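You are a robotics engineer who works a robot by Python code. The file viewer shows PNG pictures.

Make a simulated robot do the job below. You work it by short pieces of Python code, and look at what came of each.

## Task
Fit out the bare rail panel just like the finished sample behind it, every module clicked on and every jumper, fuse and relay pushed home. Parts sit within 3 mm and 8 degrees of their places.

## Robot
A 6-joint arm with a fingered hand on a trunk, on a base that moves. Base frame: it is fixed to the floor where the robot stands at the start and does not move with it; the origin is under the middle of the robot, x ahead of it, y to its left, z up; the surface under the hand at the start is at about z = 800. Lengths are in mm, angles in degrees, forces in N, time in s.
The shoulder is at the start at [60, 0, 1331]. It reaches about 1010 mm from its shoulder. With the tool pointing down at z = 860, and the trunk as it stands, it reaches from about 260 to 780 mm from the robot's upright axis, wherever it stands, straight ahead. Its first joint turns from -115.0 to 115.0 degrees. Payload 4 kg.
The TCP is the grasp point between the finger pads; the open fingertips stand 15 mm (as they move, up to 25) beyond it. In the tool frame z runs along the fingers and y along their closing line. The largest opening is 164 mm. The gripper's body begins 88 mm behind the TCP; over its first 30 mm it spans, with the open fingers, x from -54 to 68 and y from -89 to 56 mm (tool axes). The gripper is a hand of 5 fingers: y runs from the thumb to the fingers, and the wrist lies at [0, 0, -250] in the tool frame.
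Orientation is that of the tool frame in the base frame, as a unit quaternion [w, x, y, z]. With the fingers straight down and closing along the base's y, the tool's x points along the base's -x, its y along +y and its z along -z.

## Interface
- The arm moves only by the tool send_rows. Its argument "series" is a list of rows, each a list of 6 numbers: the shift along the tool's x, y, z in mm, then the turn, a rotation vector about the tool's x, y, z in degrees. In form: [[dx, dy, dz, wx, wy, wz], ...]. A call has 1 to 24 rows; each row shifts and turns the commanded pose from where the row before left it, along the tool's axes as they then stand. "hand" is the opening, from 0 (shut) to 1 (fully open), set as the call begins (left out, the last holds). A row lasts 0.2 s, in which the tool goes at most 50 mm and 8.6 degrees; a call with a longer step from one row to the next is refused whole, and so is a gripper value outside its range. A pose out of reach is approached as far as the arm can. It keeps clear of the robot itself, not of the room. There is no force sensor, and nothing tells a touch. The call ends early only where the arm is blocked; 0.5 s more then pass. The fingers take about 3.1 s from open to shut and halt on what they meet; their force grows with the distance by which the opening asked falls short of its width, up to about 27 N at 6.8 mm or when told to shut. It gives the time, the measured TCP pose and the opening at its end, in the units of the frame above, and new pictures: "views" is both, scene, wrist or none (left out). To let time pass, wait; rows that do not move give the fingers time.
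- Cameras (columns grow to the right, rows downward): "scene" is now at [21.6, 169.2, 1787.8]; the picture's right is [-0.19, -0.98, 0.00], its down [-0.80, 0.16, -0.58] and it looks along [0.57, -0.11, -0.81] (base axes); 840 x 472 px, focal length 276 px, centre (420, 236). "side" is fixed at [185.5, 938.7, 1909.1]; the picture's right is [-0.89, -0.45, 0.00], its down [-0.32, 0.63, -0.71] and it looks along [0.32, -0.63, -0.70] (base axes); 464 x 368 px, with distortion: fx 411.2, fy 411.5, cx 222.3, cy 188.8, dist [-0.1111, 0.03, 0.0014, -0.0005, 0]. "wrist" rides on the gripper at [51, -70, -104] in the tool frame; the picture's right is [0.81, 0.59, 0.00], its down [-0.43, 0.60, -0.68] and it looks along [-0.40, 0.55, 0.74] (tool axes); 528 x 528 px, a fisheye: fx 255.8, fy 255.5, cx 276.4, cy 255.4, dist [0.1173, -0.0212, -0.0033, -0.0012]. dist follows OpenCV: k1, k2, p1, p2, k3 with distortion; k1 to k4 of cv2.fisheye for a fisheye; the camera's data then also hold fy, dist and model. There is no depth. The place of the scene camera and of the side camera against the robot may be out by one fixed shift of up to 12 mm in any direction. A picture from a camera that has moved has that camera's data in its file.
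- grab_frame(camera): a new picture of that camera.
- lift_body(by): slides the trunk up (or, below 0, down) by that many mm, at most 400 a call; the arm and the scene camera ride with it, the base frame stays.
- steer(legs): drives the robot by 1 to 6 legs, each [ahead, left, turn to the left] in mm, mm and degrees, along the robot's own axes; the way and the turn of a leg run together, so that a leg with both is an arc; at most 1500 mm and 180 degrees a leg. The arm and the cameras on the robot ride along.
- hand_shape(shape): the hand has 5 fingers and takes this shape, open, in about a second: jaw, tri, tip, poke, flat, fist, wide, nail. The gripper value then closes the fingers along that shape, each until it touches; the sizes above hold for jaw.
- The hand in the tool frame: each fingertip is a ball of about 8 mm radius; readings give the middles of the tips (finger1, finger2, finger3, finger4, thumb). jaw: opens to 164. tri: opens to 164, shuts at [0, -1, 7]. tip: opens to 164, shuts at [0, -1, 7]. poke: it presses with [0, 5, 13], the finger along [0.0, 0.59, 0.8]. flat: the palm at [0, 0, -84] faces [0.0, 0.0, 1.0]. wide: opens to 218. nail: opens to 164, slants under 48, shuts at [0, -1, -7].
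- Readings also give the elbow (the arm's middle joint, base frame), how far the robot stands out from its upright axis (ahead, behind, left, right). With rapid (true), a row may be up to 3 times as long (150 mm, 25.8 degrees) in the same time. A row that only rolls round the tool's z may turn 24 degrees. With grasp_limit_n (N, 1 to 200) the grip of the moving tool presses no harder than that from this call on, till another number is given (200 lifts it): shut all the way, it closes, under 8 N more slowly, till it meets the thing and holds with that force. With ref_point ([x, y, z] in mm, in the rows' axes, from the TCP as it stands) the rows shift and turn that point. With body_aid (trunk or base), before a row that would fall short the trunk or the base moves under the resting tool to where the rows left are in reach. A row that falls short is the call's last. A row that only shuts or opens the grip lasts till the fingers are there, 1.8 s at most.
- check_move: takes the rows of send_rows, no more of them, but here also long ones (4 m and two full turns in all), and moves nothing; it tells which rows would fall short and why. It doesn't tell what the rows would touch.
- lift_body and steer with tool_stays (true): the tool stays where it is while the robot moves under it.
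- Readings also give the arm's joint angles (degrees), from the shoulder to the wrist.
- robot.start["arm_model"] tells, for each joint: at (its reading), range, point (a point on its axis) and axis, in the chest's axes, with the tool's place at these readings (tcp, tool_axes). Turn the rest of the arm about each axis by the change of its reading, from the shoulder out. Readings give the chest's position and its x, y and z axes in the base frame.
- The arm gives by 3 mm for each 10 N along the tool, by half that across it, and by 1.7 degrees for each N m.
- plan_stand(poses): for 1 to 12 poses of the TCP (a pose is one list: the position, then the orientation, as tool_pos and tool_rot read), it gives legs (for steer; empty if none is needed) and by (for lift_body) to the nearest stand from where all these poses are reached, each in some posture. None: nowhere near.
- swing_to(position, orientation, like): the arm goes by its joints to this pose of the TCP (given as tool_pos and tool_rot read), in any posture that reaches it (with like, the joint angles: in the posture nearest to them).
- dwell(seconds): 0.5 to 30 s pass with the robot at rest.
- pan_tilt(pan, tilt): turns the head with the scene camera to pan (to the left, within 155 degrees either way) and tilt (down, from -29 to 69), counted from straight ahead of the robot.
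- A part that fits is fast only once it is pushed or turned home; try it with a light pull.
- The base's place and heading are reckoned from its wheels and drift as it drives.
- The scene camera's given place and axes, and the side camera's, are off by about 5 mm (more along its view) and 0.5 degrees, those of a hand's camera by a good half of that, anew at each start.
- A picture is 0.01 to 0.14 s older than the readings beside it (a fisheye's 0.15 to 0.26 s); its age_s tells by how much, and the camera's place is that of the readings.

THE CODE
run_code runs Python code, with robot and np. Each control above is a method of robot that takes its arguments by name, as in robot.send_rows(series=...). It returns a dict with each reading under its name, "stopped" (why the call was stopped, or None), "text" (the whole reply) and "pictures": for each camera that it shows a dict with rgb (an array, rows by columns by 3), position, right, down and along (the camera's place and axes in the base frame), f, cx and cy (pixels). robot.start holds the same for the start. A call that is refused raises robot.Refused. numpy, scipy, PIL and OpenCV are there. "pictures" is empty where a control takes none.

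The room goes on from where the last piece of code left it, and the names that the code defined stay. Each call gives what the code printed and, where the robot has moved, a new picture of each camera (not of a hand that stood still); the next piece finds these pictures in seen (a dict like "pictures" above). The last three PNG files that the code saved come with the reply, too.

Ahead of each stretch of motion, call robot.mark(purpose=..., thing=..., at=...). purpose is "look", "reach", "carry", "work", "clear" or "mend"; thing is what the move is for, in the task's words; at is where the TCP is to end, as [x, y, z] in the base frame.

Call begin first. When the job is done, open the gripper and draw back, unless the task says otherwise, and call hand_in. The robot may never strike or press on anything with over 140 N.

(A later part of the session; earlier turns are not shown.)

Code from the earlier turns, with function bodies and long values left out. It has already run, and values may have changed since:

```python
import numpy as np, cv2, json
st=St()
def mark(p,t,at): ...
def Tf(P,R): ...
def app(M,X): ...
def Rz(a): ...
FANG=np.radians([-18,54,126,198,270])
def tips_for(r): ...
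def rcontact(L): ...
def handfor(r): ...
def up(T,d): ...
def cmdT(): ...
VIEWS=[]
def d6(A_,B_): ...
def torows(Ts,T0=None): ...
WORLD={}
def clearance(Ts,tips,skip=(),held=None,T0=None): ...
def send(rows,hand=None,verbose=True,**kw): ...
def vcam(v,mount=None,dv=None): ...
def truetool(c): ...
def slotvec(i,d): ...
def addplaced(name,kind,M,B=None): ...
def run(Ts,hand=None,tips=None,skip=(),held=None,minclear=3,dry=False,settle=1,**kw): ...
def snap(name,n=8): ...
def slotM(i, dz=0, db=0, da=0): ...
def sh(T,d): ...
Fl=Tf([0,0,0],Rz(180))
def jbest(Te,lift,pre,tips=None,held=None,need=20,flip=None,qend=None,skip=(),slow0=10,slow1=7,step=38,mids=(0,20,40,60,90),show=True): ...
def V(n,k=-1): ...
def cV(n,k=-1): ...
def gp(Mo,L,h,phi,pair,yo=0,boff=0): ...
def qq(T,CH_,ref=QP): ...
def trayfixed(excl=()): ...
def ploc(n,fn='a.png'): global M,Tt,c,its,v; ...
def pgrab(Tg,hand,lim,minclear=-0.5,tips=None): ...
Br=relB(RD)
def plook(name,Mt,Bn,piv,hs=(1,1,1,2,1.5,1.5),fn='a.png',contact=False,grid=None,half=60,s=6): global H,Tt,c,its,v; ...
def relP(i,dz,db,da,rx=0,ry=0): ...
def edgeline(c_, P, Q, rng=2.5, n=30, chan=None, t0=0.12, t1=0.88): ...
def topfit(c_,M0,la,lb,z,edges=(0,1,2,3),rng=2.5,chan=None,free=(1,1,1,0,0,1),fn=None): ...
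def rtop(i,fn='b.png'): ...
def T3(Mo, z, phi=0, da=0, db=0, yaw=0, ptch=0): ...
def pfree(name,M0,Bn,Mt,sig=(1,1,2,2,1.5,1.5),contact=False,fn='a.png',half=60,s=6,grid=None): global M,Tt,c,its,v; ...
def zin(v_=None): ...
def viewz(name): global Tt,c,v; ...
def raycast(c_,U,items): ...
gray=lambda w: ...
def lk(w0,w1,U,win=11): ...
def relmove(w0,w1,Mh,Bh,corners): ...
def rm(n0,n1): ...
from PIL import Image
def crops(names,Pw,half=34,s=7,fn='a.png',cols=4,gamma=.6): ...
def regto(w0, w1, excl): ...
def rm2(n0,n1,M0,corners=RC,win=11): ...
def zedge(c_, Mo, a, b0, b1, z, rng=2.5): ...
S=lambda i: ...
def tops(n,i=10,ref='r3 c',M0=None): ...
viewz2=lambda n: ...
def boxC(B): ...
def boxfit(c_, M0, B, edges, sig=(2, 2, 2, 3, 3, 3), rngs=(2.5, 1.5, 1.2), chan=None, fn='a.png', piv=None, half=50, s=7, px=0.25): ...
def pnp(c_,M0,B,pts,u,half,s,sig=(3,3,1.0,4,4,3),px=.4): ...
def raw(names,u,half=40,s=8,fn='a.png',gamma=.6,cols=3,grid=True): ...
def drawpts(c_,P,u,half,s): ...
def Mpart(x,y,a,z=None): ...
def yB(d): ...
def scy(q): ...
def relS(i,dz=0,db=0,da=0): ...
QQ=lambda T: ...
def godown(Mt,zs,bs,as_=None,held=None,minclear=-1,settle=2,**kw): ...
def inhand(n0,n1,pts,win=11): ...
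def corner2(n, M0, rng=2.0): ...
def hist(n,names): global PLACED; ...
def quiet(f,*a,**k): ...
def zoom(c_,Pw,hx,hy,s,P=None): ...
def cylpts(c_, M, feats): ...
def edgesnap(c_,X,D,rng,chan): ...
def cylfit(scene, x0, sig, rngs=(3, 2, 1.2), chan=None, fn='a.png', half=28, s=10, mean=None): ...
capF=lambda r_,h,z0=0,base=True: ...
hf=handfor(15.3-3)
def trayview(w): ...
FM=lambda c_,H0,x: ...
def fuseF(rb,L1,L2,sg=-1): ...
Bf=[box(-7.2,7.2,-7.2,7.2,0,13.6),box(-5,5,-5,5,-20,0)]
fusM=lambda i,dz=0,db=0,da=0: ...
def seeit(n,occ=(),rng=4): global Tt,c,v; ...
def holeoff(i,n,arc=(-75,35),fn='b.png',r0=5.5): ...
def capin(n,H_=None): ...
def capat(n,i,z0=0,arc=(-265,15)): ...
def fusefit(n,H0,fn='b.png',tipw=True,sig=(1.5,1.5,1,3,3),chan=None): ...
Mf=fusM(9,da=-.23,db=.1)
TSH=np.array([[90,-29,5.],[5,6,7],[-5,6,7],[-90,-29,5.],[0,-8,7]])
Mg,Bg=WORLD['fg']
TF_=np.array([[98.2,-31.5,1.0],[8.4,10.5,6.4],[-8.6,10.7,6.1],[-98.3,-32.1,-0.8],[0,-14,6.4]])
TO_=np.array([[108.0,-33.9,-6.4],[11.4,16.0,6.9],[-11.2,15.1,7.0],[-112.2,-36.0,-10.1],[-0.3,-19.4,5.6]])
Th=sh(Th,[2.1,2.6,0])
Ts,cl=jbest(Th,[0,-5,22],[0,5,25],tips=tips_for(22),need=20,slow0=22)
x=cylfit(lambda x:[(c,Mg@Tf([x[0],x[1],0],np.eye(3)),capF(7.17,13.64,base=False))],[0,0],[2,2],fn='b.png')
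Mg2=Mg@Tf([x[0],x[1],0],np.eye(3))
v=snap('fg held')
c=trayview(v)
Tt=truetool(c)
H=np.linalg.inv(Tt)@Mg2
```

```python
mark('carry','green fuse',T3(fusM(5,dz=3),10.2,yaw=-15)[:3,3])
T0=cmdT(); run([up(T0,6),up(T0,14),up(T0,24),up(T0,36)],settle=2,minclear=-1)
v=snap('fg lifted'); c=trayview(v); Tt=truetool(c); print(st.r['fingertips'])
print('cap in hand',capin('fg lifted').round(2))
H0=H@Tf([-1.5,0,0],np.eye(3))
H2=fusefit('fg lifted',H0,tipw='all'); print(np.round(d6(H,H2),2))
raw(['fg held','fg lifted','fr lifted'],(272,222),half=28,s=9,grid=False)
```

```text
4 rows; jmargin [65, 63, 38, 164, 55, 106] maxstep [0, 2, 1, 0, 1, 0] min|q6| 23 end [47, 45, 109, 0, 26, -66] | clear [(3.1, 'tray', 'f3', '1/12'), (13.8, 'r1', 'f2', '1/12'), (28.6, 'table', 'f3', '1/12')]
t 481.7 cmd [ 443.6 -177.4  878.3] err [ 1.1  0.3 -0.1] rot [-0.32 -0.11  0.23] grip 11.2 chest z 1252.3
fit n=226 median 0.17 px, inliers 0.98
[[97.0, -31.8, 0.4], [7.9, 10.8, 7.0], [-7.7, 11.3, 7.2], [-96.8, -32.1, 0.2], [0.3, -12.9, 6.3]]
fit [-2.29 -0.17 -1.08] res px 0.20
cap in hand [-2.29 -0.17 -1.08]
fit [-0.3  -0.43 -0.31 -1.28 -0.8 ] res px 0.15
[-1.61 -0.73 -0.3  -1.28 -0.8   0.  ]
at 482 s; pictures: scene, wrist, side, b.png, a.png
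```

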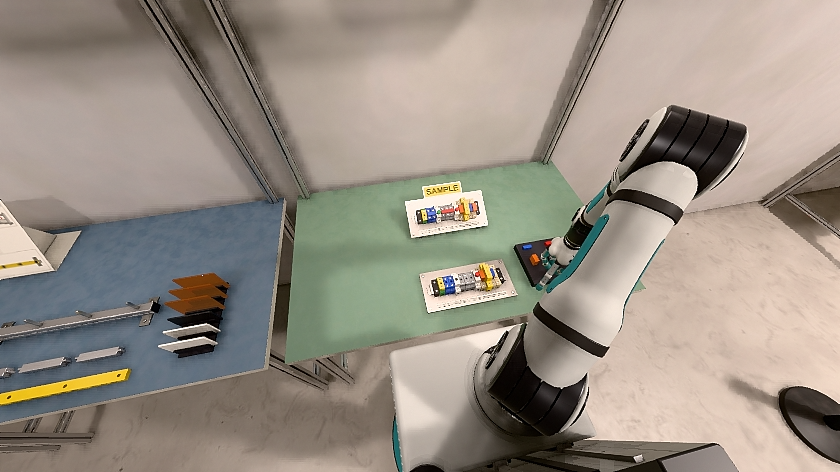

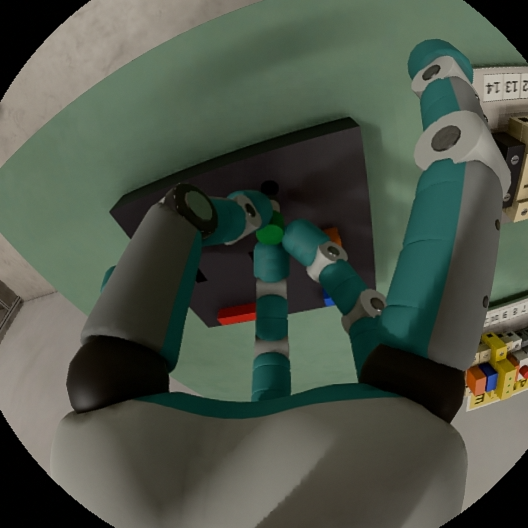

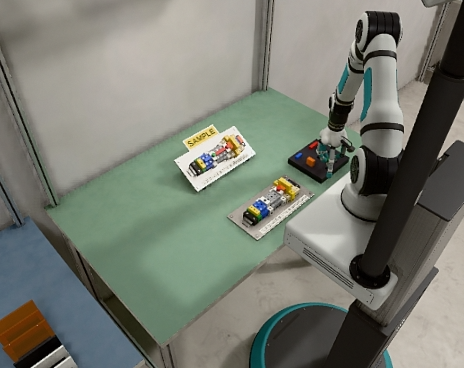

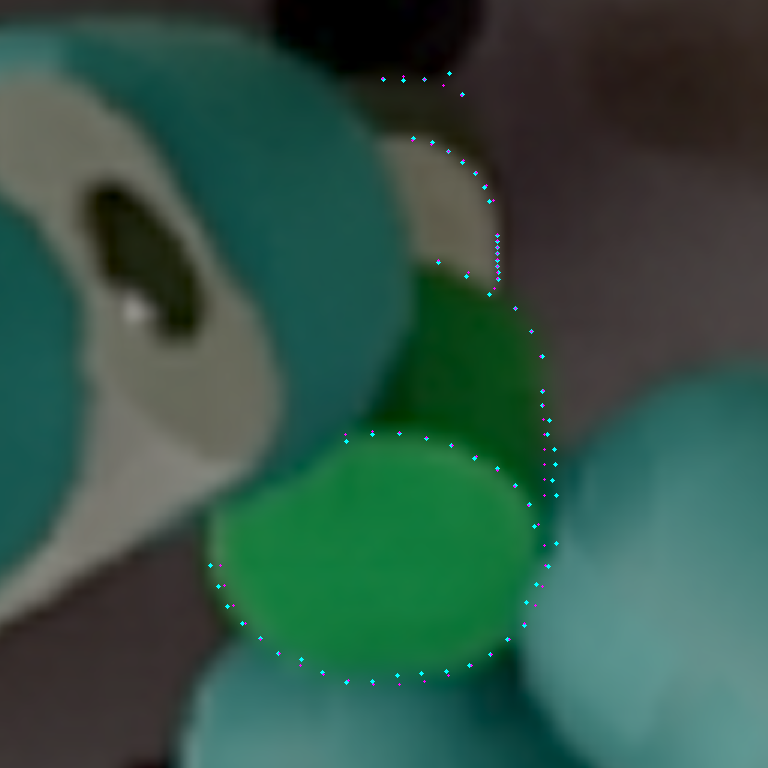

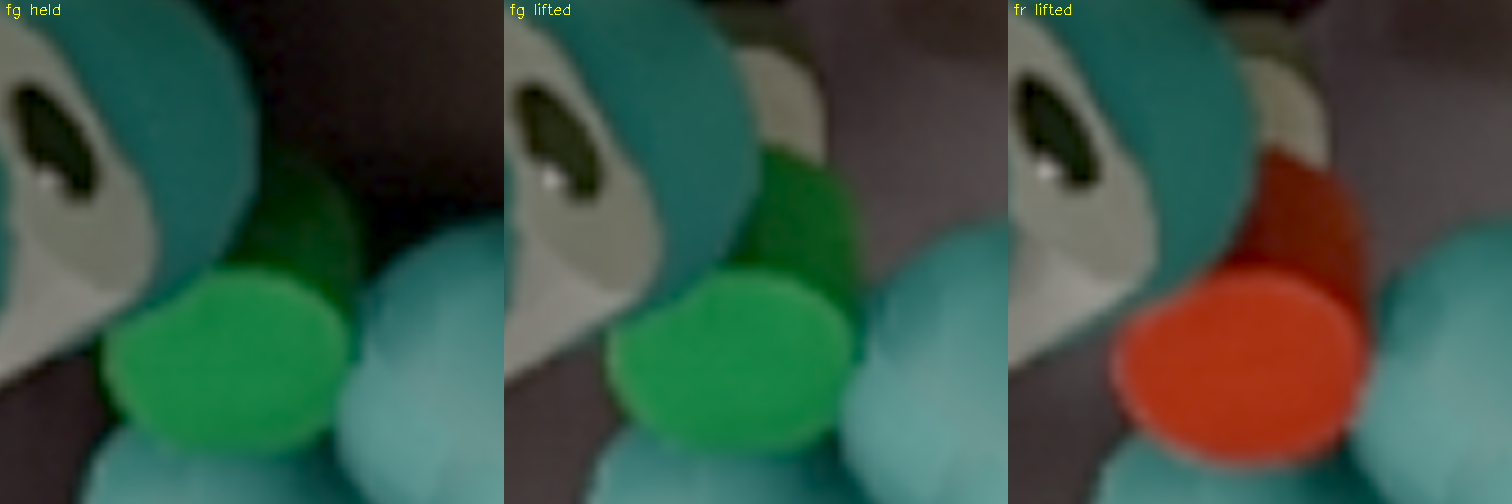

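```python
H=H2.copy(); print(H.round(3))
H=H@Tf([0,0,0],Rz(33))      # the fuse is round: relabel its frame so that the hand ends at yaw -15
Te=fusM(5,dz=26,da=-.45,db=-.3)@np.linalg.inv(H); print(np.round(d6(T3(fusM(5,dz=26),10.2,yaw=-15),Te),1))
Te=sh(Te,[2.6,1.4,-0.6])
Ts,cl=jbest(Te,[0,5,30],[0,-3,28],held=(H,Bf),need=20,slow0=20)
run(Ts,held=(H,Bf),settle=2)
seeit('fg over',occ=[(truetool(vcam(snap('tmp',1)))@H,Bf)])
print(np.round(d6(fusM(5),Tt@H),2))
crops(['fg over'],fusM(5,dz=12)[:3,3],half=40,s=12,fn='a.png')
```

```text
[[ 3.1200e-01 -9.5000e-01 -2.9000e-02 -6.6600e-01]
 [-9.5000e-01 -3.1200e-01  7.0000e-03  1.1740e+00]
 [-1.5000e-02  2.5000e-02 -1.0000e+00  1.7298e+01]
 [ 0.0000e+00  0.0000e+00  0.0000e+00  1.0000e+00]]
[ 1.6 -0.9 -0.6 -0.4 -1.6 -0.2]
0 12 [(6.7, 'y', 'held', '44/64'), (17.2, 'fr', 'held', '57/64')]
20 13 [(18.9, 'y', 'held', '46/67'), (28.2, 'fr', 'held', '56/67')]
40 13 [(31.2, 'y', 'held', '45/64'), (39.7, 'fr', 'held', '55/64')]
13 rows; jmargin [65, 42, 12, 157, 51, 107] maxstep [5, 4, 3, 1, 4, 10] min|q6| 15 end [2, 31, 134, -7, 15, 19] | clear [(5.4, 'w2', 'held', '39/39'), (13.0, 'b2', 'held', '39/39'), (14.4, 'g2', 'held', '39/39')]
t 485.5 cmd [474.9 159.2 905.9] err [-0.4 -0.8 -0.8] rot [-0.1   0.04  0.31] grip 11.2 chest z 1251.4
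fg over true-cmd [-3.  -0.5  0.4] reading [-0.4 -0.8 -0.8] dv [-0.27 -1.94 -0.9  -0.07  0.09 -0.2 ] mad 0.31
[-0.08 -1.13 25.78  0.12  0.04  0.44]
at 486 s; pictures: scene, wrist, side, a.png
```

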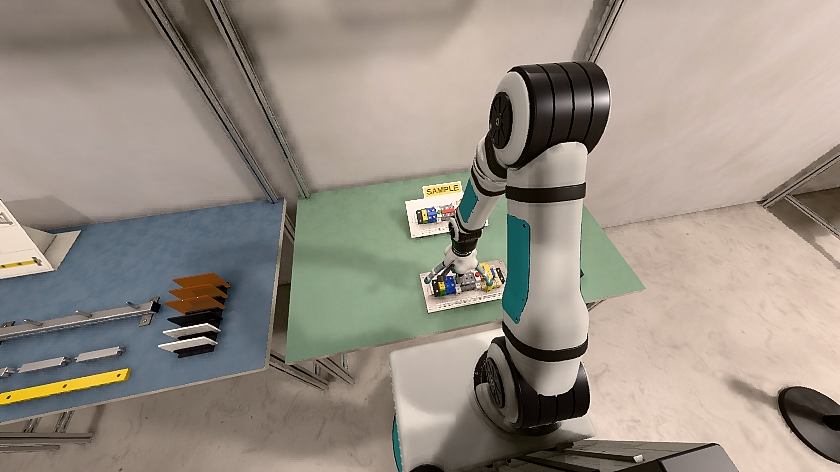

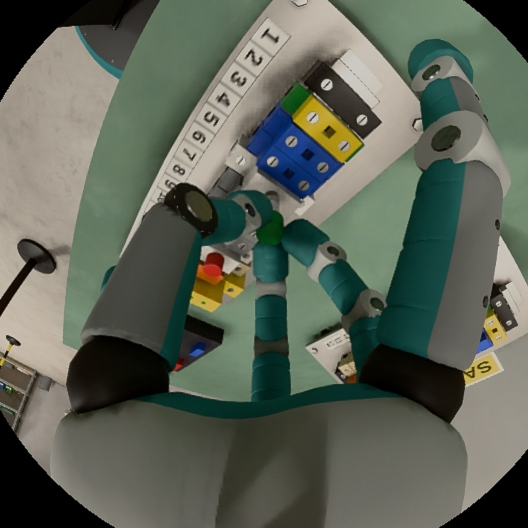

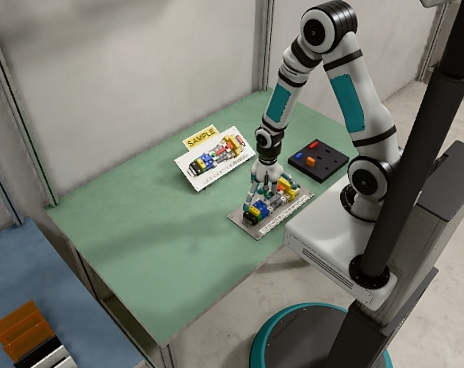

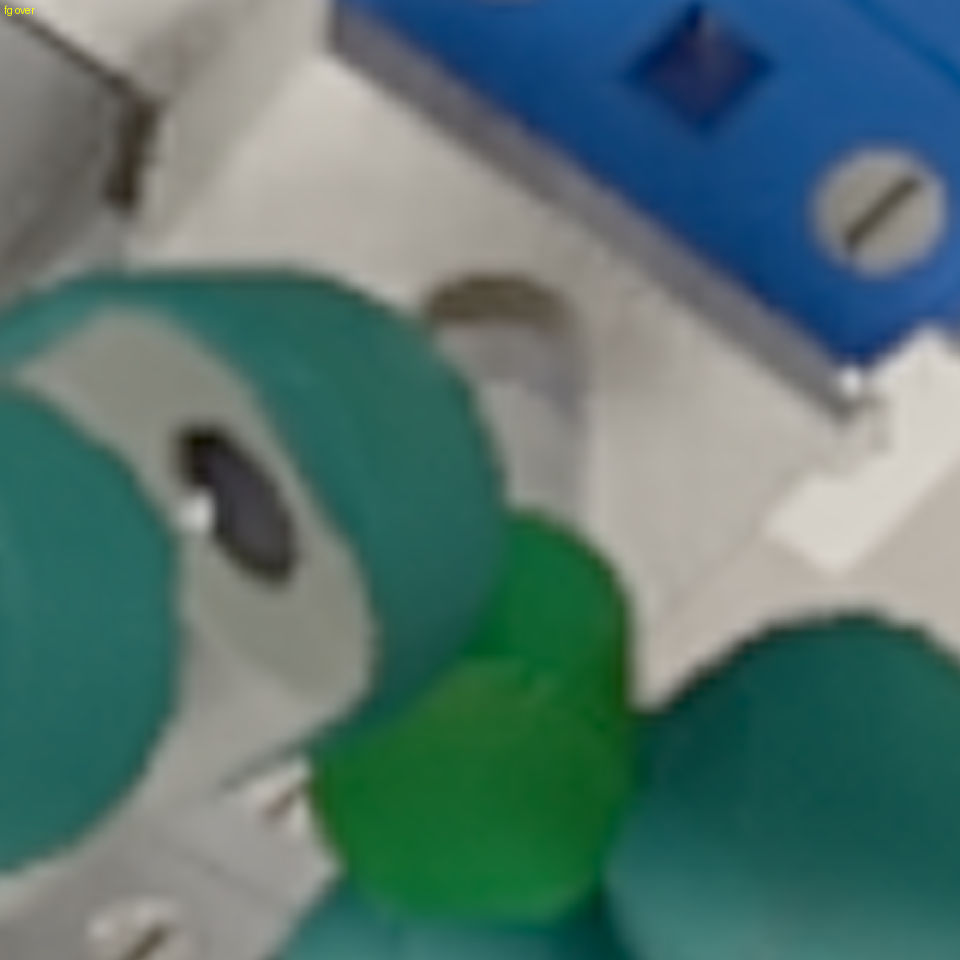

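```python
print(holeoff(5,'fg over',arc=(-95,-20),fn='a.png'))
H_=H@Tf([0,0,0],Rz(-33))
H3=fusefit('fg over',H_,tipw=True); print(np.round(d6(H_,H3),2))
H3=H3@Tf([0,0,0],Rz(33)); print('tip',app(np.linalg.inv(fusM(5))@Tt@H3,[[0,0,-20.]]).round(2),app(np.linalg.inv(fusM(5))@Tt@H,[[0,0,-20.]]).round(2))
```

```text
fit [-0.07 -0.05  5.5 ] res px 0.13
[-0.07180345 -0.05131987  5.49981069]
fit [ 0.32  0.28  0.02 -0.3   0.99] res px 0.24
[ 0.09  0.21  0.02 -0.3   0.99  0.  ]
tip [[-0.26 -0.86  5.81]] [[-0.1  -1.09  5.78]]
at 486 s; pictures: a.png, b.png
```

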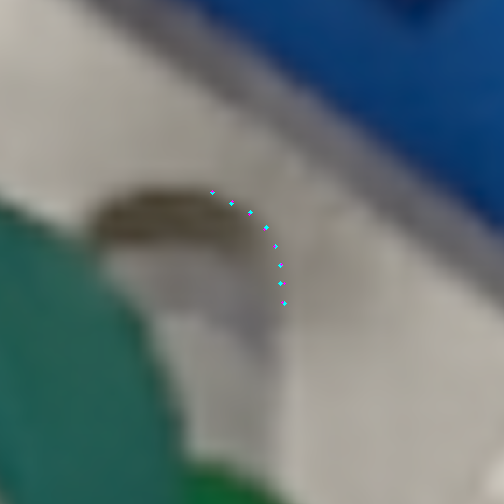

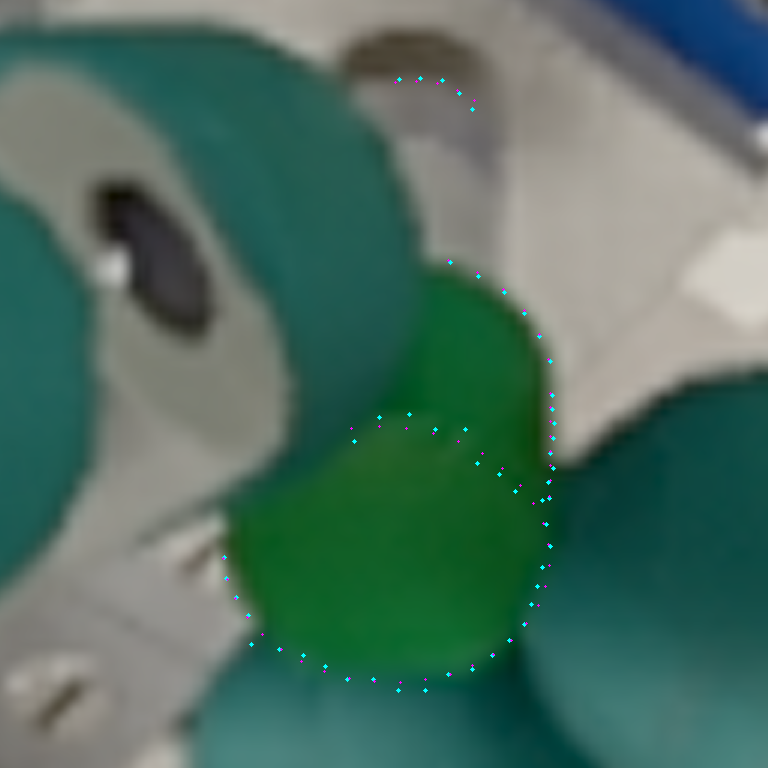

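```python
T0=cmdT(); run([sh(T0,slotvec(5,[-0.05,0.8,-4.0]))],minclear=-2,settle=2)
seeit('fg low',occ=[(Tt@H,Bf)])
print(holeoff(5,'fg low',arc=(-95,-20),fn='a.png'))
print('tip',app(np.linalg.inv(fusM(5))@Tt@H3,[[0,0,-20.]]).round(2),app(np.linalg.inv(fusM(5))@Tt@H,[[0,0,-20.]]).round(2))
c_=cV('fg low'); P=np.vstack([app(fusM(5),[[5.5*np.cos(t),5.5*np.sin(t),0] for t in np.linspace(0,6.28,40)]),app(Tt@H,[[5*np.cos(t),5*np.sin(t),-20] for t in np.linspace(0,6.28,40)])])
Image.fromarray(np.hstack([zoom(c_,fusM(5)[:3,3],20,20,14),zoom(c_,fusM(5)[:3,3],20,20,14,P)])).save('b.png')
```

```text
1 rows; jmargin [110, 50, 14, 157, 66, 153] maxstep [0, 1, 1, 0, 0, 1] min|q6| 15 end [2, 32, 133, -7, 15, 19] | clear [(24.1, 'w2', 'f3', '3/3'), (31.6, 'g2', 'f3', '3/3'), (31.8, 'y', 'f4', '3/3')]
t 486.2 cmd [474.9 158.4 901.9] err [-0.4 -1.3 -0.6] rot [-0.1   0.04  0.2 ] grip 11.2 chest z 1251.4
fg low true-cmd [-2.4 -1.1  0.6] reading [-0.4 -1.3 -0.6] dv [-0.99 -1.9  -0.98 -0.02  0.05 -0.28] mad 0.28
fit [-0.38 -0.11  5.5 ] res px 0.09
[-0.37710715 -0.11444361  5.5025699 ]
tip [[-0.92  0.5   2.03]] [[-0.76  0.28  2.  ]]
at 486 s; pictures: scene, wrist, side, a.png, b.png
```

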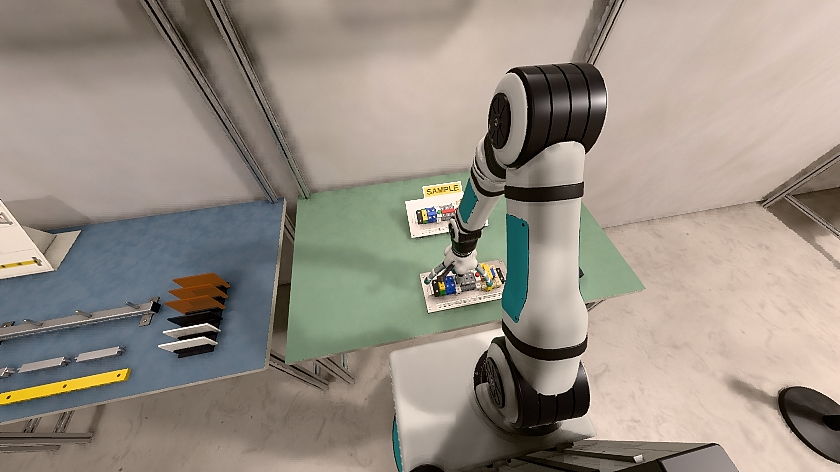

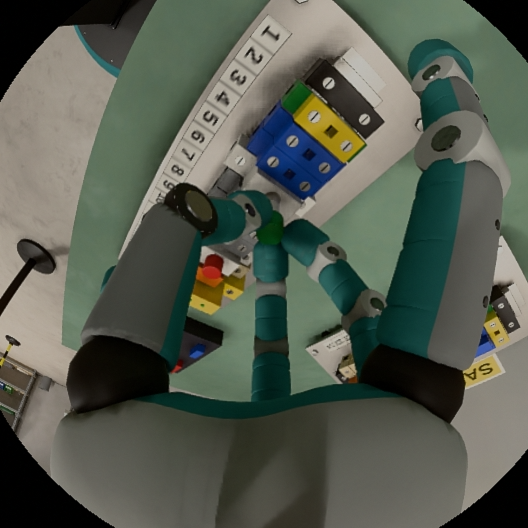

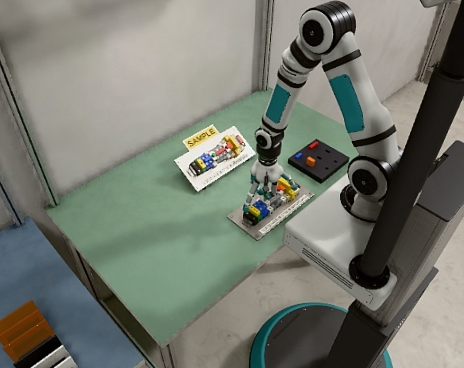

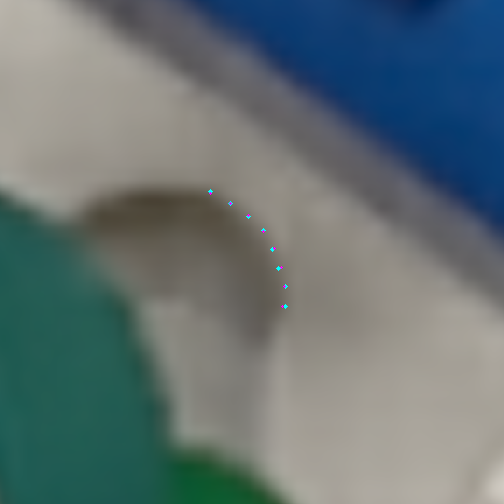

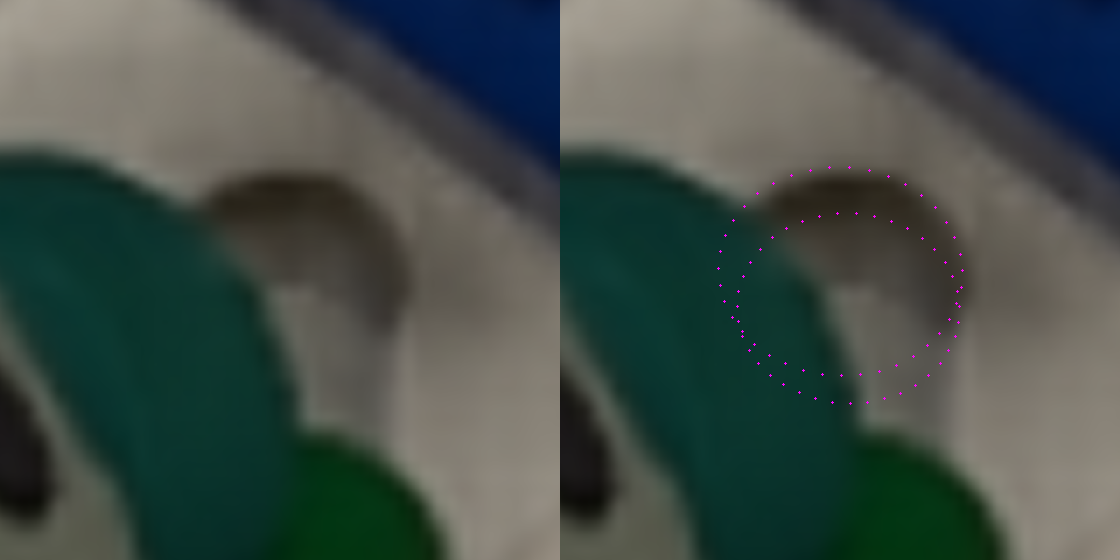

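```python
T0=cmdT(); d_=slotvec(5,[0.35,-0.35,0]); run([sh(T0,d_+[0,0,-0.8]),sh(T0,d_+[0,0,-2.6]),sh(T0,d_+[0,0,-5])],minclear=-2,settle=2)
seeit('fg in',occ=[(Tt@H,Bf)])
print('tip',app(np.linalg.inv(fusM(5))@Tt@H,[[0,0,-20.]]).round(2), st.r['fingertips'])
raw(['fg low','fg in'],(272,215),half=32,s=10,grid=True)
```

```text
3 rows; jmargin [110, 50, 14, 157, 66, 153] maxstep [0, 1, 0, 0, 0, 1] min|q6| 14 end [2, 33, 133, -7, 14, 19] | clear [(19.1, 'w2', 'f3', '9/9'), (26.6, 'g2', 'f3', '9/9'), (26.9, 'b2', 'th', '9/9')]
t 487.3 cmd [474.6 158.7 896.9] err [-0.4 -0.5 -0.1] rot [-0.1   0.04  0.2 ] grip 11.3 chest z 1251.4
fg in true-cmd [-2.4 -0.9  0.6] reading [-0.4 -0.5 -0.1] dv [-0.92 -2.49 -0.6  -0.05  0.07 -0.2 ] mad 0.27
tip [[-0.39 -0.3  -2.96]] [[97.0, -31.8, 0.4], [7.9, 11.2, 6.0], [-7.7, 10.9, 6.5], [-96.8, -32.1, 0.2], [0.3, -12.9, 6.3]]
at 487 s; pictures: scene, wrist, side, a.png
```

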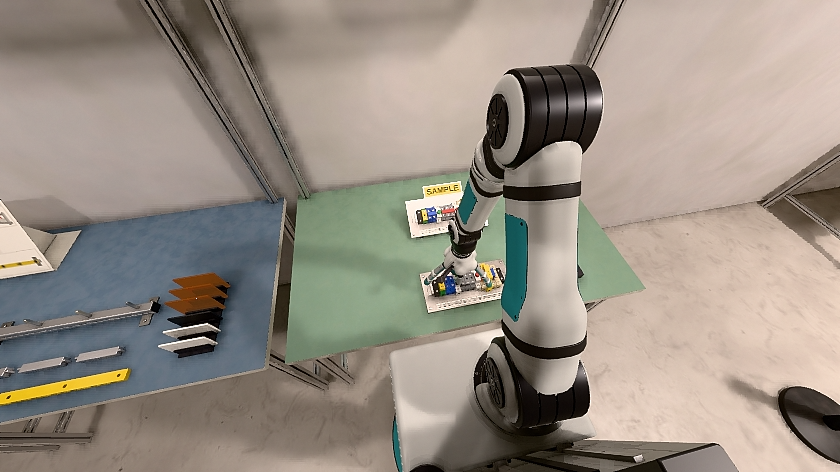

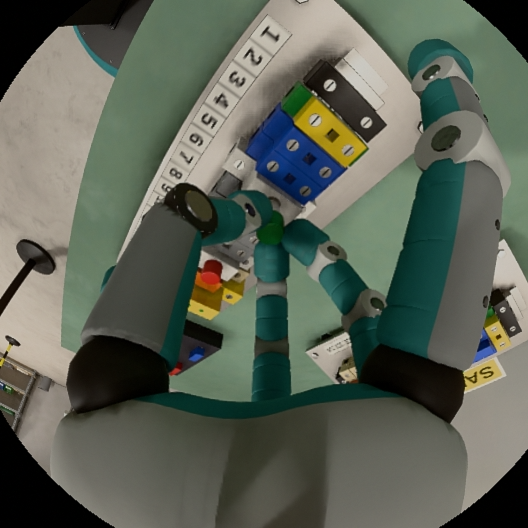

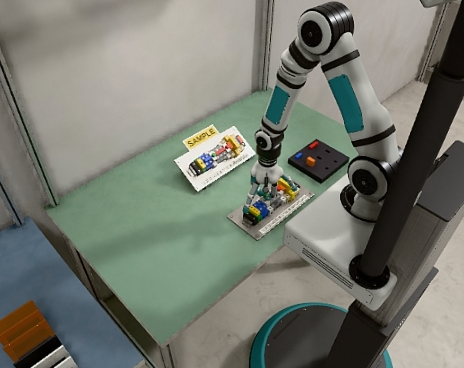

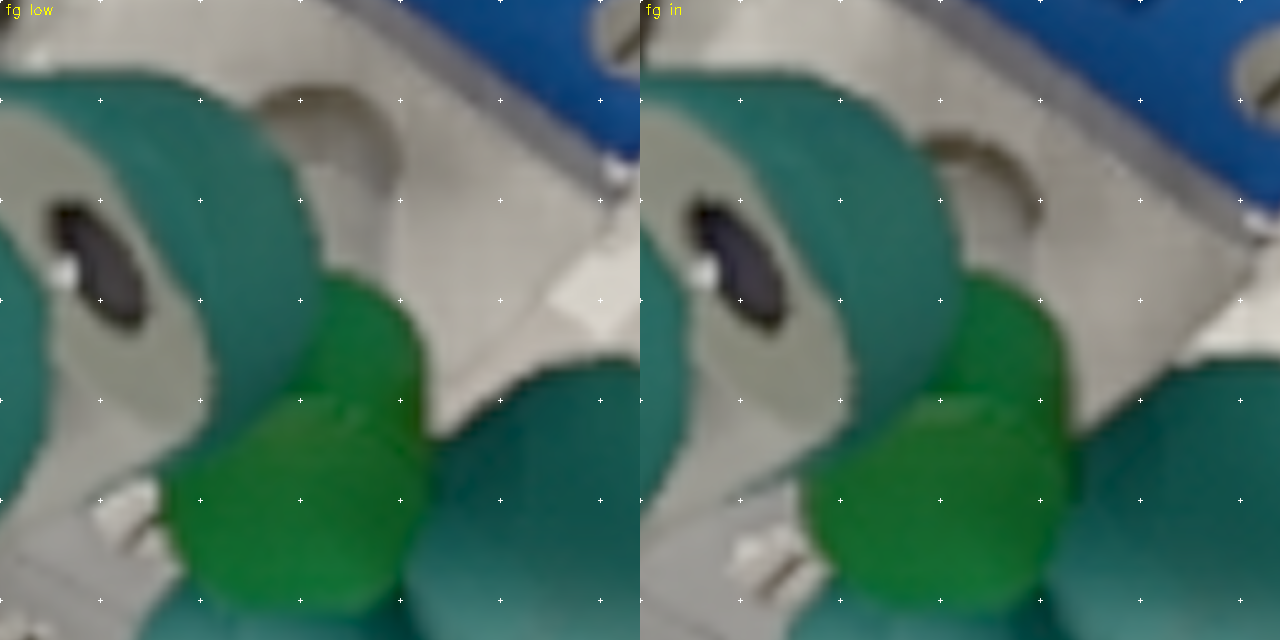

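```python
mark('work','green fuse',st.P+[0,0,-21])
T0=cmdT(); run([up(T0,-5),up(T0,-10),up(T0,-14),up(T0,-16.8)],minclear=-2,settle=0)
T0=cmdT(); run([up(T0,-0.2),up(T0,-1.5),up(T0,-3),up(T0,-4.6)],hand=handfor(9.5),grasp_limit_n=16,minclear=-6,settle=2)
seeit('fg home',occ=[(fusM(5),Bf)]); print(st.r['fingertips'])
print('cap',np.round(d6(fusM(5),Tt@H),2))
raw(['fg in','fg home'],(272,215),half=32,s=10,grid=True)
```

```text
4 rows; jmargin [110, 52, 14, 156, 68, 152] maxstep [0, 1, 1, 0, 1, 1] min|q6| 12 end [2, 36, 132, -8, 12, 20] | clear [(2.5, 'w2', 'th', '12/12'), (10.2, 'b2', 'th', '12/12'), (10.3, 'g2', 'f3', '12/12')]
t 488.5 cmd [474.6 158.7 880.1] err [ 0.1 -0.1 -1.7] rot [-0.1   0.04  0.15] grip 11.3 chest z 1251.4
4 rows; jmargin [110, 54, 15, 155, 69, 151] maxstep [0, 1, 0, 0, 0, 0] min|q6| 11 end [2, 37, 132, -9, 11, 21] | clear [(-2.1, 'w2', 'th', '12/12'), (5.7, 'b2', 'f2', '12/12'), (5.7, 'g2', 'f3', '12/12')]
t 490.0 cmd [474.6 158.7 875.5] err [-0.2 -1.   2.8] rot [-0.1   0.04  0.31] grip 12.0 chest z 1252.1
fg home true-cmd [-2.3 -1.3  3.7] reading [-0.2 -1.   2.8] dv [-1.49 -1.43 -0.24 -0.03  0.15 -0.22] mad 0.31
[[89.7, -29.4, 5.2], [7.5, 10.1, 6.4], [-7.9, 9.9, 6.1], [-88.8, -28.8, 4.9], [-0.6, -11.9, 6.1]]
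cap [-0.49  0.   -1.3  -0.    0.1   0.5 ]
at 490 s; pictures: scene, wrist, side, a.png
```

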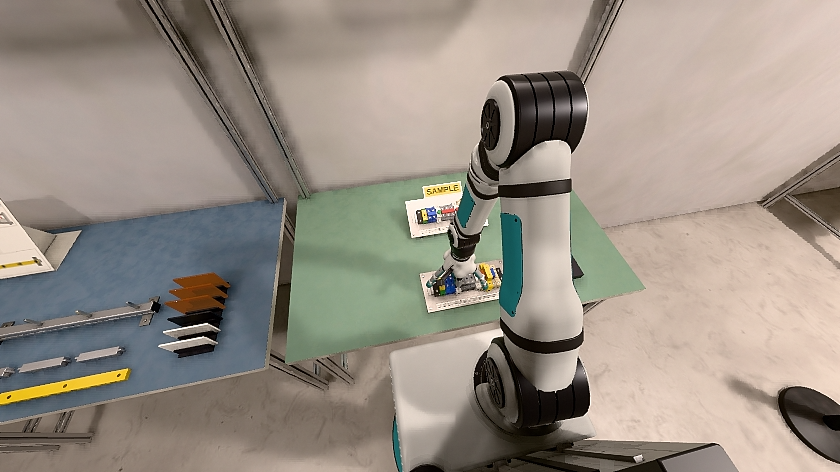

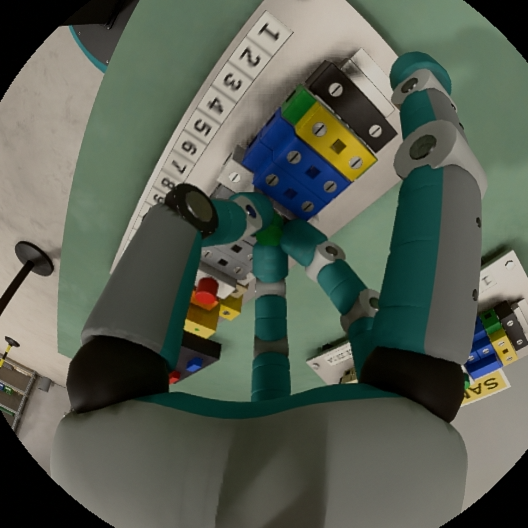

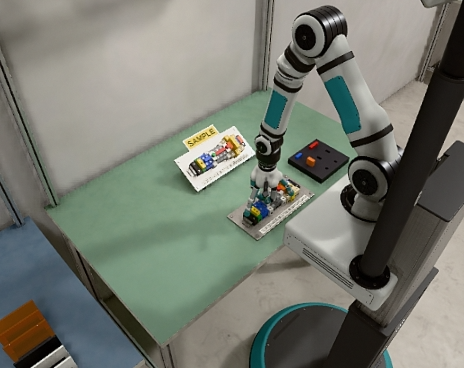

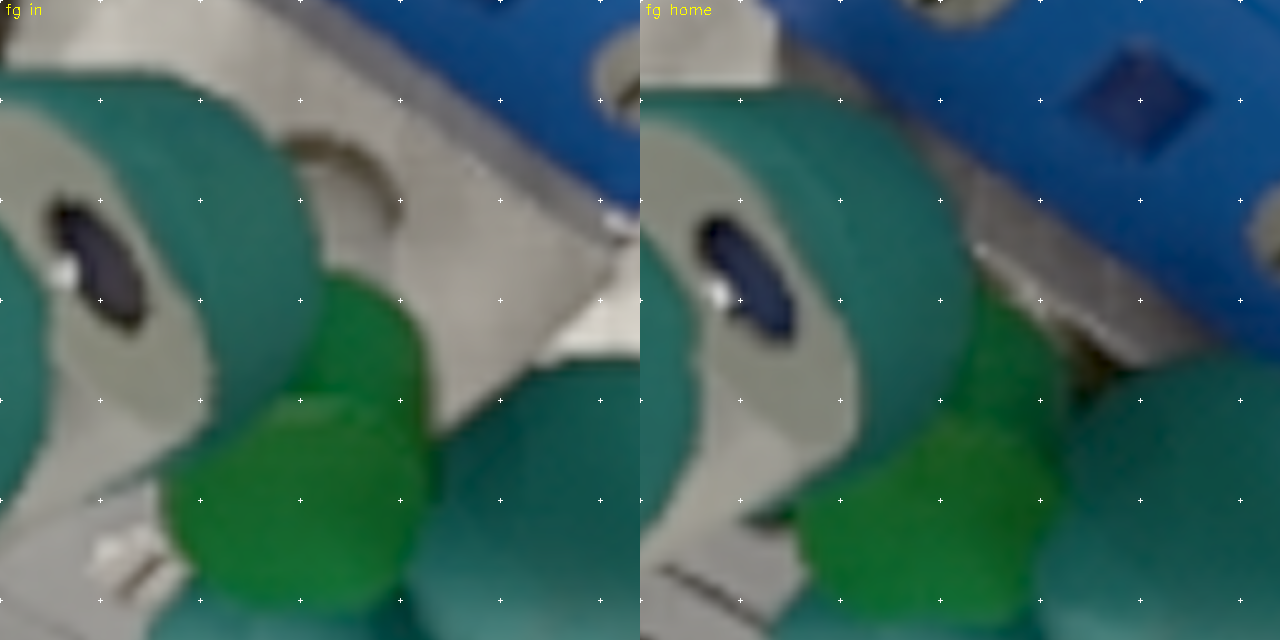

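```python
print(Br, Fl, FANG)
for n in('r2','r3'): 
    i={'r2':12,'r3':10}[n]; print(n,np.round(d6(relS(i),WORLD[n][0]),2))
for n in('s1','s2','s3','k2','y'):
    print(n,[ (i,np.round(d6(slotM(i),WORLD[n][0]),2)) for i in range(9,15) if abs(d6(slotM(i),WORLD[n][0])[1])<5])
print(WORLD['r1'][0].round(2))
for n in ('r2 hover','r3 hover'):
    try:
        w=V(n); print(n, w['tips'].round(1).tolist())
    except Exception as e: print(e)
print([v_['name'] for v_ in VIEWS if v_['name'].startswith('r2')])
```

```text
[array([[-15.   ,  -7.725,   0.   ],
       [ 15.   ,   7.725,  27.3  ]])] [[-1.0000000e+00 -1.2246468e-16  0.0000000e+00  0.0000000e+00]
 [ 1.2246468e-16 -1.0000000e+00  0.0000000e+00  0.0000000e+00]
 [ 0.0000000e+00  0.0000000e+00  1.0000000e+00  0.0000000e+00]
 [ 0.0000000e+00  0.0000000e+00  0.0000000e+00  1.0000000e+00]] [-0.31415927  0.9424778   2.19911486  3.45575192  4.71238898]
r2 [0.  0.6 0.  0.  0.  0. ]
r3 [-0.1  0.5  0.   0.   0.   0. ]
s1 [(12, array([-0.1 ,  0.15, -1.  ,  0.  ,  0.  ,  0.  ]))]
s2 [(10, array([-0.4 ,  0.15, -1.1 ,  0.  ,  0.  ,  0.  ]))]
s3 [(13, array([-0.4 ,  1.15, -1.  ,  0.  ,  0.  ,  0.  ]))]
k2 [(14, array([0.  , 0.65, 0.  , 0.  , 0.  , 0.  ]))]
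y [(11, array([-0.  ,  0.15,  0.5 ,  0.  ,  0.  ,  0.  ]))]
[[-1.0000e+00 -1.0000e-02  0.0000e+00  5.0159e+02]
 [ 1.0000e-02 -1.0000e+00  0.0000e+00 -1.5170e+02]
 [ 0.0000e+00  0.0000e+00  1.0000e+00  8.2596e+02]
 [ 0.0000e+00  0.0000e+00  0.0000e+00  1.0000e+00]]
r2 hover [[112.2, -36.3, -10.1], [17.7, 25.3, 6.7], [-18.1, 25.2, 5.8], [-111.1, -35.2, -9.3], [-0.2, -30.7, 6.5]]
r3 hover [[111.3, -36.6, -10.2], [18.0, 24.1, 6.5], [-17.7, 26.2, 6.0], [-110.1, -36.3, -9.2], [0.0, -30.0, 7.3]]
['r2 hover', 'r2 gripped', 'r2 over', 'r2 low', 'r2 in', 'r2 seat', 'r2 home', 'r2 free', 'r2 pinch', 'r2 pull', 'r2 pull b', 'r2 low 2', 'r2 seat 2', 'r2 free 2']
at 490 s; pictures: none, as the robot has not moved
```

```python
Mg5=fusM(5,da=-.35,db=-.1); addplaced('fg','fuse',Mg5,Bf)
Mr,_=WORLD['r1']; Mt=relS(13,db=.45)
r_=rcontact(30)
TG=np.array([[103,-33,-2.],[0,0,6.5],[0,0,6.5],[-103,-33,-2.],[0,-r_+1,6.5]]); TG[1:3]=tips_for(r_-1)[1:3]; TG[2,:2]*=(r_-3)/(r_-1)
print(V('r2 gripped')['tips'].tolist(), V('r2 home')['tips'].tolist())
TG=V('r2 home')['tips']
for phi in(0,4,8):
  for boff in (0,2):
    Tp=gp(Mt,30,21,phi,'A',0,boff); Tg=gp(Mr,30,21,phi,'A',0,boff)
    print(phi,boff,'place',clearance([Tp],TG),'open',clearance([Tp],tips_for(r_+4))[:3],QQ(Tp))
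    print('     pick',clearance([Tg],tips_for(r_+6),skip=('r1',))[:3],QQ(Tg),'tips',app(np.linalg.inv(Mt)@Tp,TG).round(1).tolist())
```

```text
[[100.7, -31.8, -0.5], [13.5, 20.0, 7.4], [-12.1, 17.6, 4.2], [-100.3, -32.0, 0.1], [0.0, -21.0, 5.9]] [[88.7, -28.7, 4.7], [13.4, 18.6, 6.2], [-8.5, 11.5, 3.4], [-88.8, -29.9, 4.6], [0.3, -20.7, 5.8]]
0 0 place [(-6.1, 'fr', 'f1', '1/1'), (-4.7, 'w1', 'f1', '1/1'), (-1.5, 'g3', 'f1', '1/1'), (5.0, 'r2', 'th', '1/1')] open [(7.2, 'r2', 'th', '1/1'), (10.4, 's3', 'f2', '1/1'), (12.7, 's1', 'f2', '1/1')] [27, 40, 125, 0, 15, -8]
     pick [(13.0, 'tray', 'f2', '1/1'), (17.6, 'jb', 'f2', '1/1'), (29.6, 'k2', 'f1', '1/1')] [41, 51, 102, 0, 27, -23] tips [[-0.1, -85.8, 22.8], [-21.8, 0.5, 21.3], [-8.3, 19.1, 24.1], [55.9, 82.7, 22.9], [19.6, 0.8, 21.7]]
0 2 place [(-8.1, 'fr', 'f1', '1/1'), (-6.7, 'w1', 'f1', '1/1'), (-1.5, 'g3', 'f1', '1/1'), (6.9, 'r2', 'th', '1/1')] open [(8.5, 'r2', 'th', '1/1'), (10.4, 's3', 'f2', '1/1'), (13.7, 's1', 'f2', '1/1')] [27, 40, 125, 0, 15, -9]
     pick [(13.0, 'tray', 'f2', '1/1'), (17.6, 'jb', 'f2', '1/1'), (31.0, 'k2', 'f1', '1/1')] [41, 51, 102, 0, 27, -23] tips [[-0.1, -83.8, 22.8], [-21.8, 2.5, 21.3], [-8.3, 21.1, 24.1], [55.9, 84.7, 22.9], [19.6, 2.8, 21.7]]
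4 0 place [(-5.9, 'fr', 'f1', '1/1'), (-2.2, 'w1', 'f1', '1/1'), (4.5, 'g3', 'f1', '1/1'), (5.0, 'r2', 'th', '1/1')] open [(7.2, 'r2', 'th', '1/1'), (10.5, 's3', 'f2', '1/1'), (12.8, 's1', 'f2', '1/1')] [29, 41, 123, 11, 18, -22]
     pick [(10.8, 'tray', 'f3', '1/1'), (17.7, 'jb', 'f2', '1/1'), (36.3, 'table', 'f3', '1/1')] [43, 52, 100, 6, 31, -30] tips [[-0.1, -85.4, 28.8], [-21.8, 0.5, 21.3], [-8.3, 19.3, 22.8], [55.9, 82.6, 17.1], [19.6, 0.8, 21.6]]
4 2 place [(-7.9, 'fr', 'f1', '1/1'), (-2.9, 'w1', 'f1', '1/1'), (4.5, 'g3', 'f1', '1/1'), (6.9, 'r2', 'th', '1/1')] open [(8.5, 'r2', 'th', '1/1'), (10.5, 's3', 'f2', '1/1'), (13.7, 'k2', 'f3', '1/1')] [29, 41, 123, 11, 18, -22]
     pick [(10.8, 'tray', 'f3', '1/1'), (17.7, 'jb', 'f2', '1/1'), (36.3, 'table', 'f3', '1/1')] [43, 52, 99, 6, 31, -30] tips [[-0.1, -83.4, 28.8], [-21.8, 2.5, 21.3], [-8.3, 21.3, 22.8], [55.9, 84.6, 17.1], [19.6, 2.8, 21.6]]
8 0 place [(-5.2, 'fr', 'f1', '1/1'), (3.1, 'w1', 'f1', '1/1'), (5.1, 'r2', 'th', '1/1'), (10.4, 'g3', 'f1', '1/1')] open [(7.2, 'r2', 'th', '1/1'), (10.6, 's3', 'f2', '1/1'), (11.1, 'k2', 'f3', '1/1')] [31, 42, 122, 19, 22, -31]
     pick [(8.6, 'tray', 'f3', '1/1'), (17.8, 'jb', 'f2', '1/1'), (34.1, 'table', 'f3', '1/1')] [44, 54, 97, 10, 36, -34] tips [[-0.1, -84.7, 34.7], [-21.8, 0.5, 21.2], [-8.3, 19.4, 21.4], [55.9, 82.2, 11.4], [19.6, 0.9, 21.6]]
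8 2 place [(-7.2, 'fr', 'f1', '1/1'), (2.9, 'w1', 'f1', '1/1'), (6.9, 'r2', 'th', '1/1'), (10.4, 'g3', 'f1', '1/1')] open [(8.6, 'r2', 'th', '1/1'), (10.6, 's3', 'f2', '1/1'), (11.7, 'k2', 'f3', '1/1')] [31, 42, 121, 19, 22, -31]
     pick [(8.6, 'tray', 'f3', '1/1'), (17.8, 'jb', 'f2', '1/1'), (34.1, 'table', 'f3', '1/1')] [44, 54, 97, 10, 36, -35] tips [[-0.1, -82.7, 34.7], [-21.8, 2.5, 21.2], [-8.3, 21.4, 21.4], [55.9, 84.2, 11.4], [19.6, 2.9, 21.6]]
at 490 s; pictures: none, as the robot has not moved
```

```python
for n in('r2 gripped','r2 over','r2 in','r2 seat'): print(n,V(n)['tips'][0].tolist())
print(clearance([gp(Mt,30,21,8,'A',0,0)],V('r2 seat')['tips']), clearance([gp(Mt,30,21,8,'A',0,1)],V('r2 seat')['tips']))
mark('clear','green fuse',st.P+[0,0,30])
r=send(torows([up(cmdT(),2.5)])+[[0]*6]*2,hand=handfor(21),verbose=False); print(r['grip_width'],r['fingertips'])
v=snap('fg free'); 
Th=sh(up(gp(Mr,30,21,8,'A',0,0.5),21),[2.6,3.2,-.5])
Ts,cl=jbest(Th,[0,-4,48],[0,8,25],tips=tips_for(r_+6),need=18,slow0=14)
```

```text
r2 gripped [100.7, -31.8, -0.5]
r2 over [98.9, -32.3, 0.0]
r2 in [98.9, -32.3, 0.0]
r2 seat [98.9, -32.3, 0.0]
[(5.0, 'r2', 'th', '1/1'), (6.3, 'fr', 'f1', '1/1'), (9.9, 's3', 'f2', '1/1'), (13.0, 's1', 'f2', '1/1')] [(5.3, 'fr', 'f1', '1/1'), (6.0, 'r2', 'th', '1/1'), (9.9, 's3', 'f2', '1/1'), (12.4, 'w1', 'f1', '1/1')]
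26.0 [[97.0, -31.0, 1.7], [12.0, 15.5, 4.9], [-12.9, 14.8, 5.6], [-95.9, -30.9, 1.6], [-0.4, -19.2, 5.8]]
0 12 [(19.3, 'y', 'th', '24/58'), (26.8, 'fr', 'th', '14/58')]
at 491 s; pictures: scene, wrist, side
```

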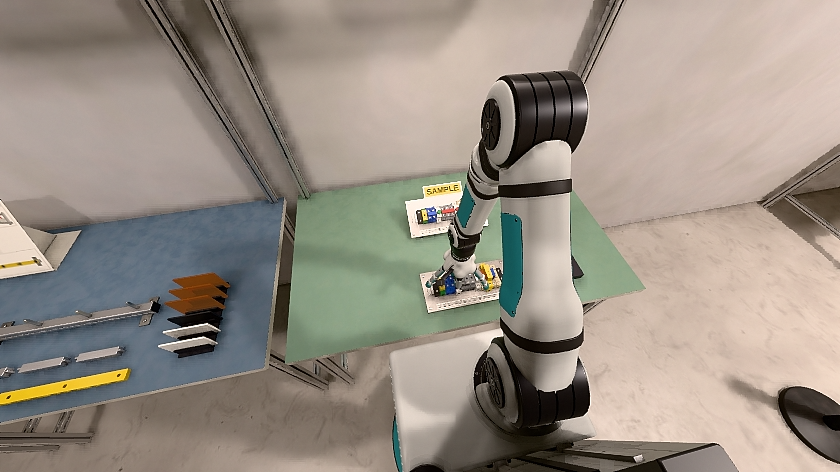

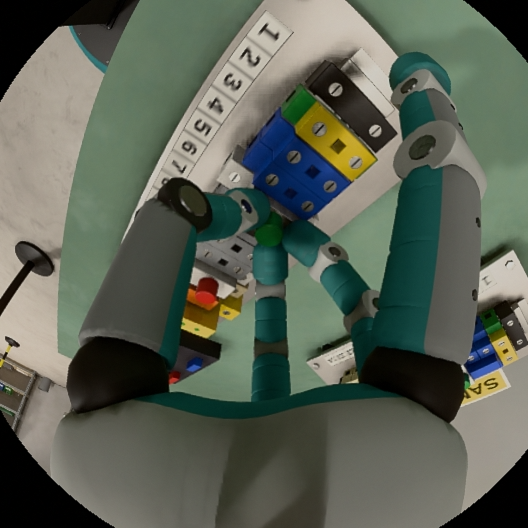

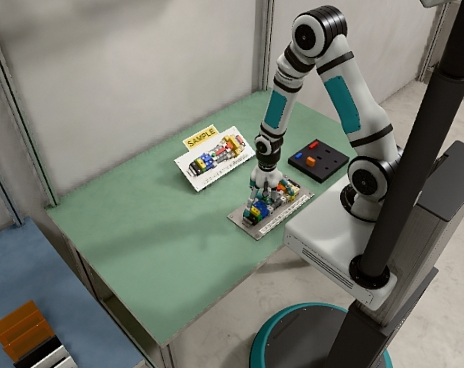

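```python
v=snap('fg free b'); r=robot.grab_frame(camera='wrist'); print(r.get('fingertips'), r.get('grip_width'), r['text'][:600])
raw(['fg home','fg free','fg free b','fr free 2'],(275,228),half=45,s=4,grid=True,cols=4)
```

```text
None None taken
at 491 s; pictures: a.png
```

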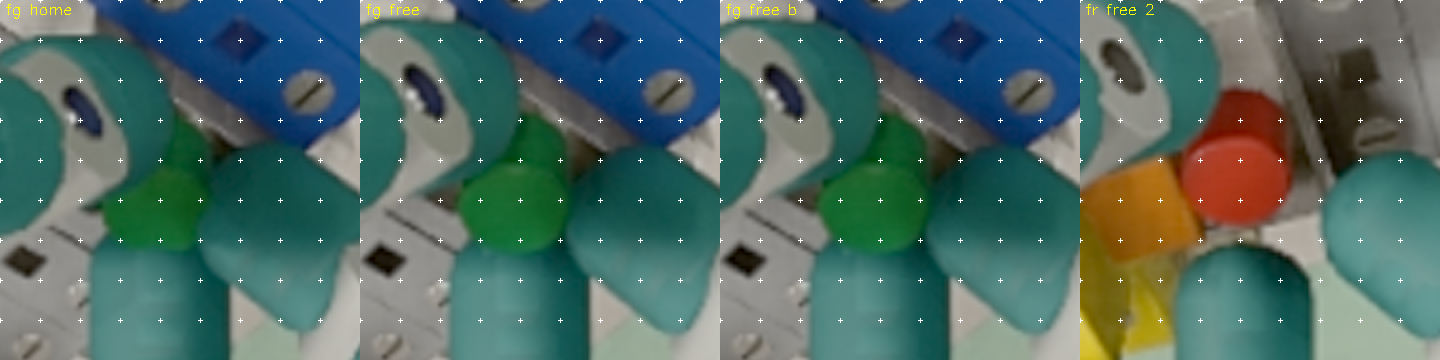

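```python
mark('reach','orange relay',gp(Mr,30,21,8,'A',0,0.5)[:3,3])
run(Ts,hand=handfor(r_+6),tips=tips_for(r_+4),settle=2,minclear=0,skip=('fg',))
ploc('r1'); st.dvl=v['dv']
```

```text
12 rows; jmargin [68, 48, 14, 154, 44, 138] maxstep [5, 3, 4, 3, 5, 6] min|q6| 12 end [44, 51, 98, 10, 37, -34] | clear [(8.1, 'w2', 'th', '1/36'), (9.1, 'r1', 'th', '36/36'), (14.5, 'b2', 'th', '1/36')]
t 494.6 cmd [ 504.1 -157.3  872.9] err [-0.7 -0.1 -0.1] rot [0.02 0.37 0.03] grip 45.0 chest z 1252.1
fit n=335 median 0.15 px, inliers 0.98
dv [-4.28 -0.51 -0.29  0.01 -0.24 -0.15] part [ 0.22  0.02  0.09 -0.12 -0.18  0.73] true-cmd [-2.14 -3.88 -0.36]
tips in part [[-1.2, -106.6, 72.7], [-30.0, -0.3, 41.8], [-18.1, 33.3, 36.1], [69.9, 105.9, 45.2], [28.9, -0.8, 41.2]]
at 495 s; pictures: scene, wrist, side, a.png
```

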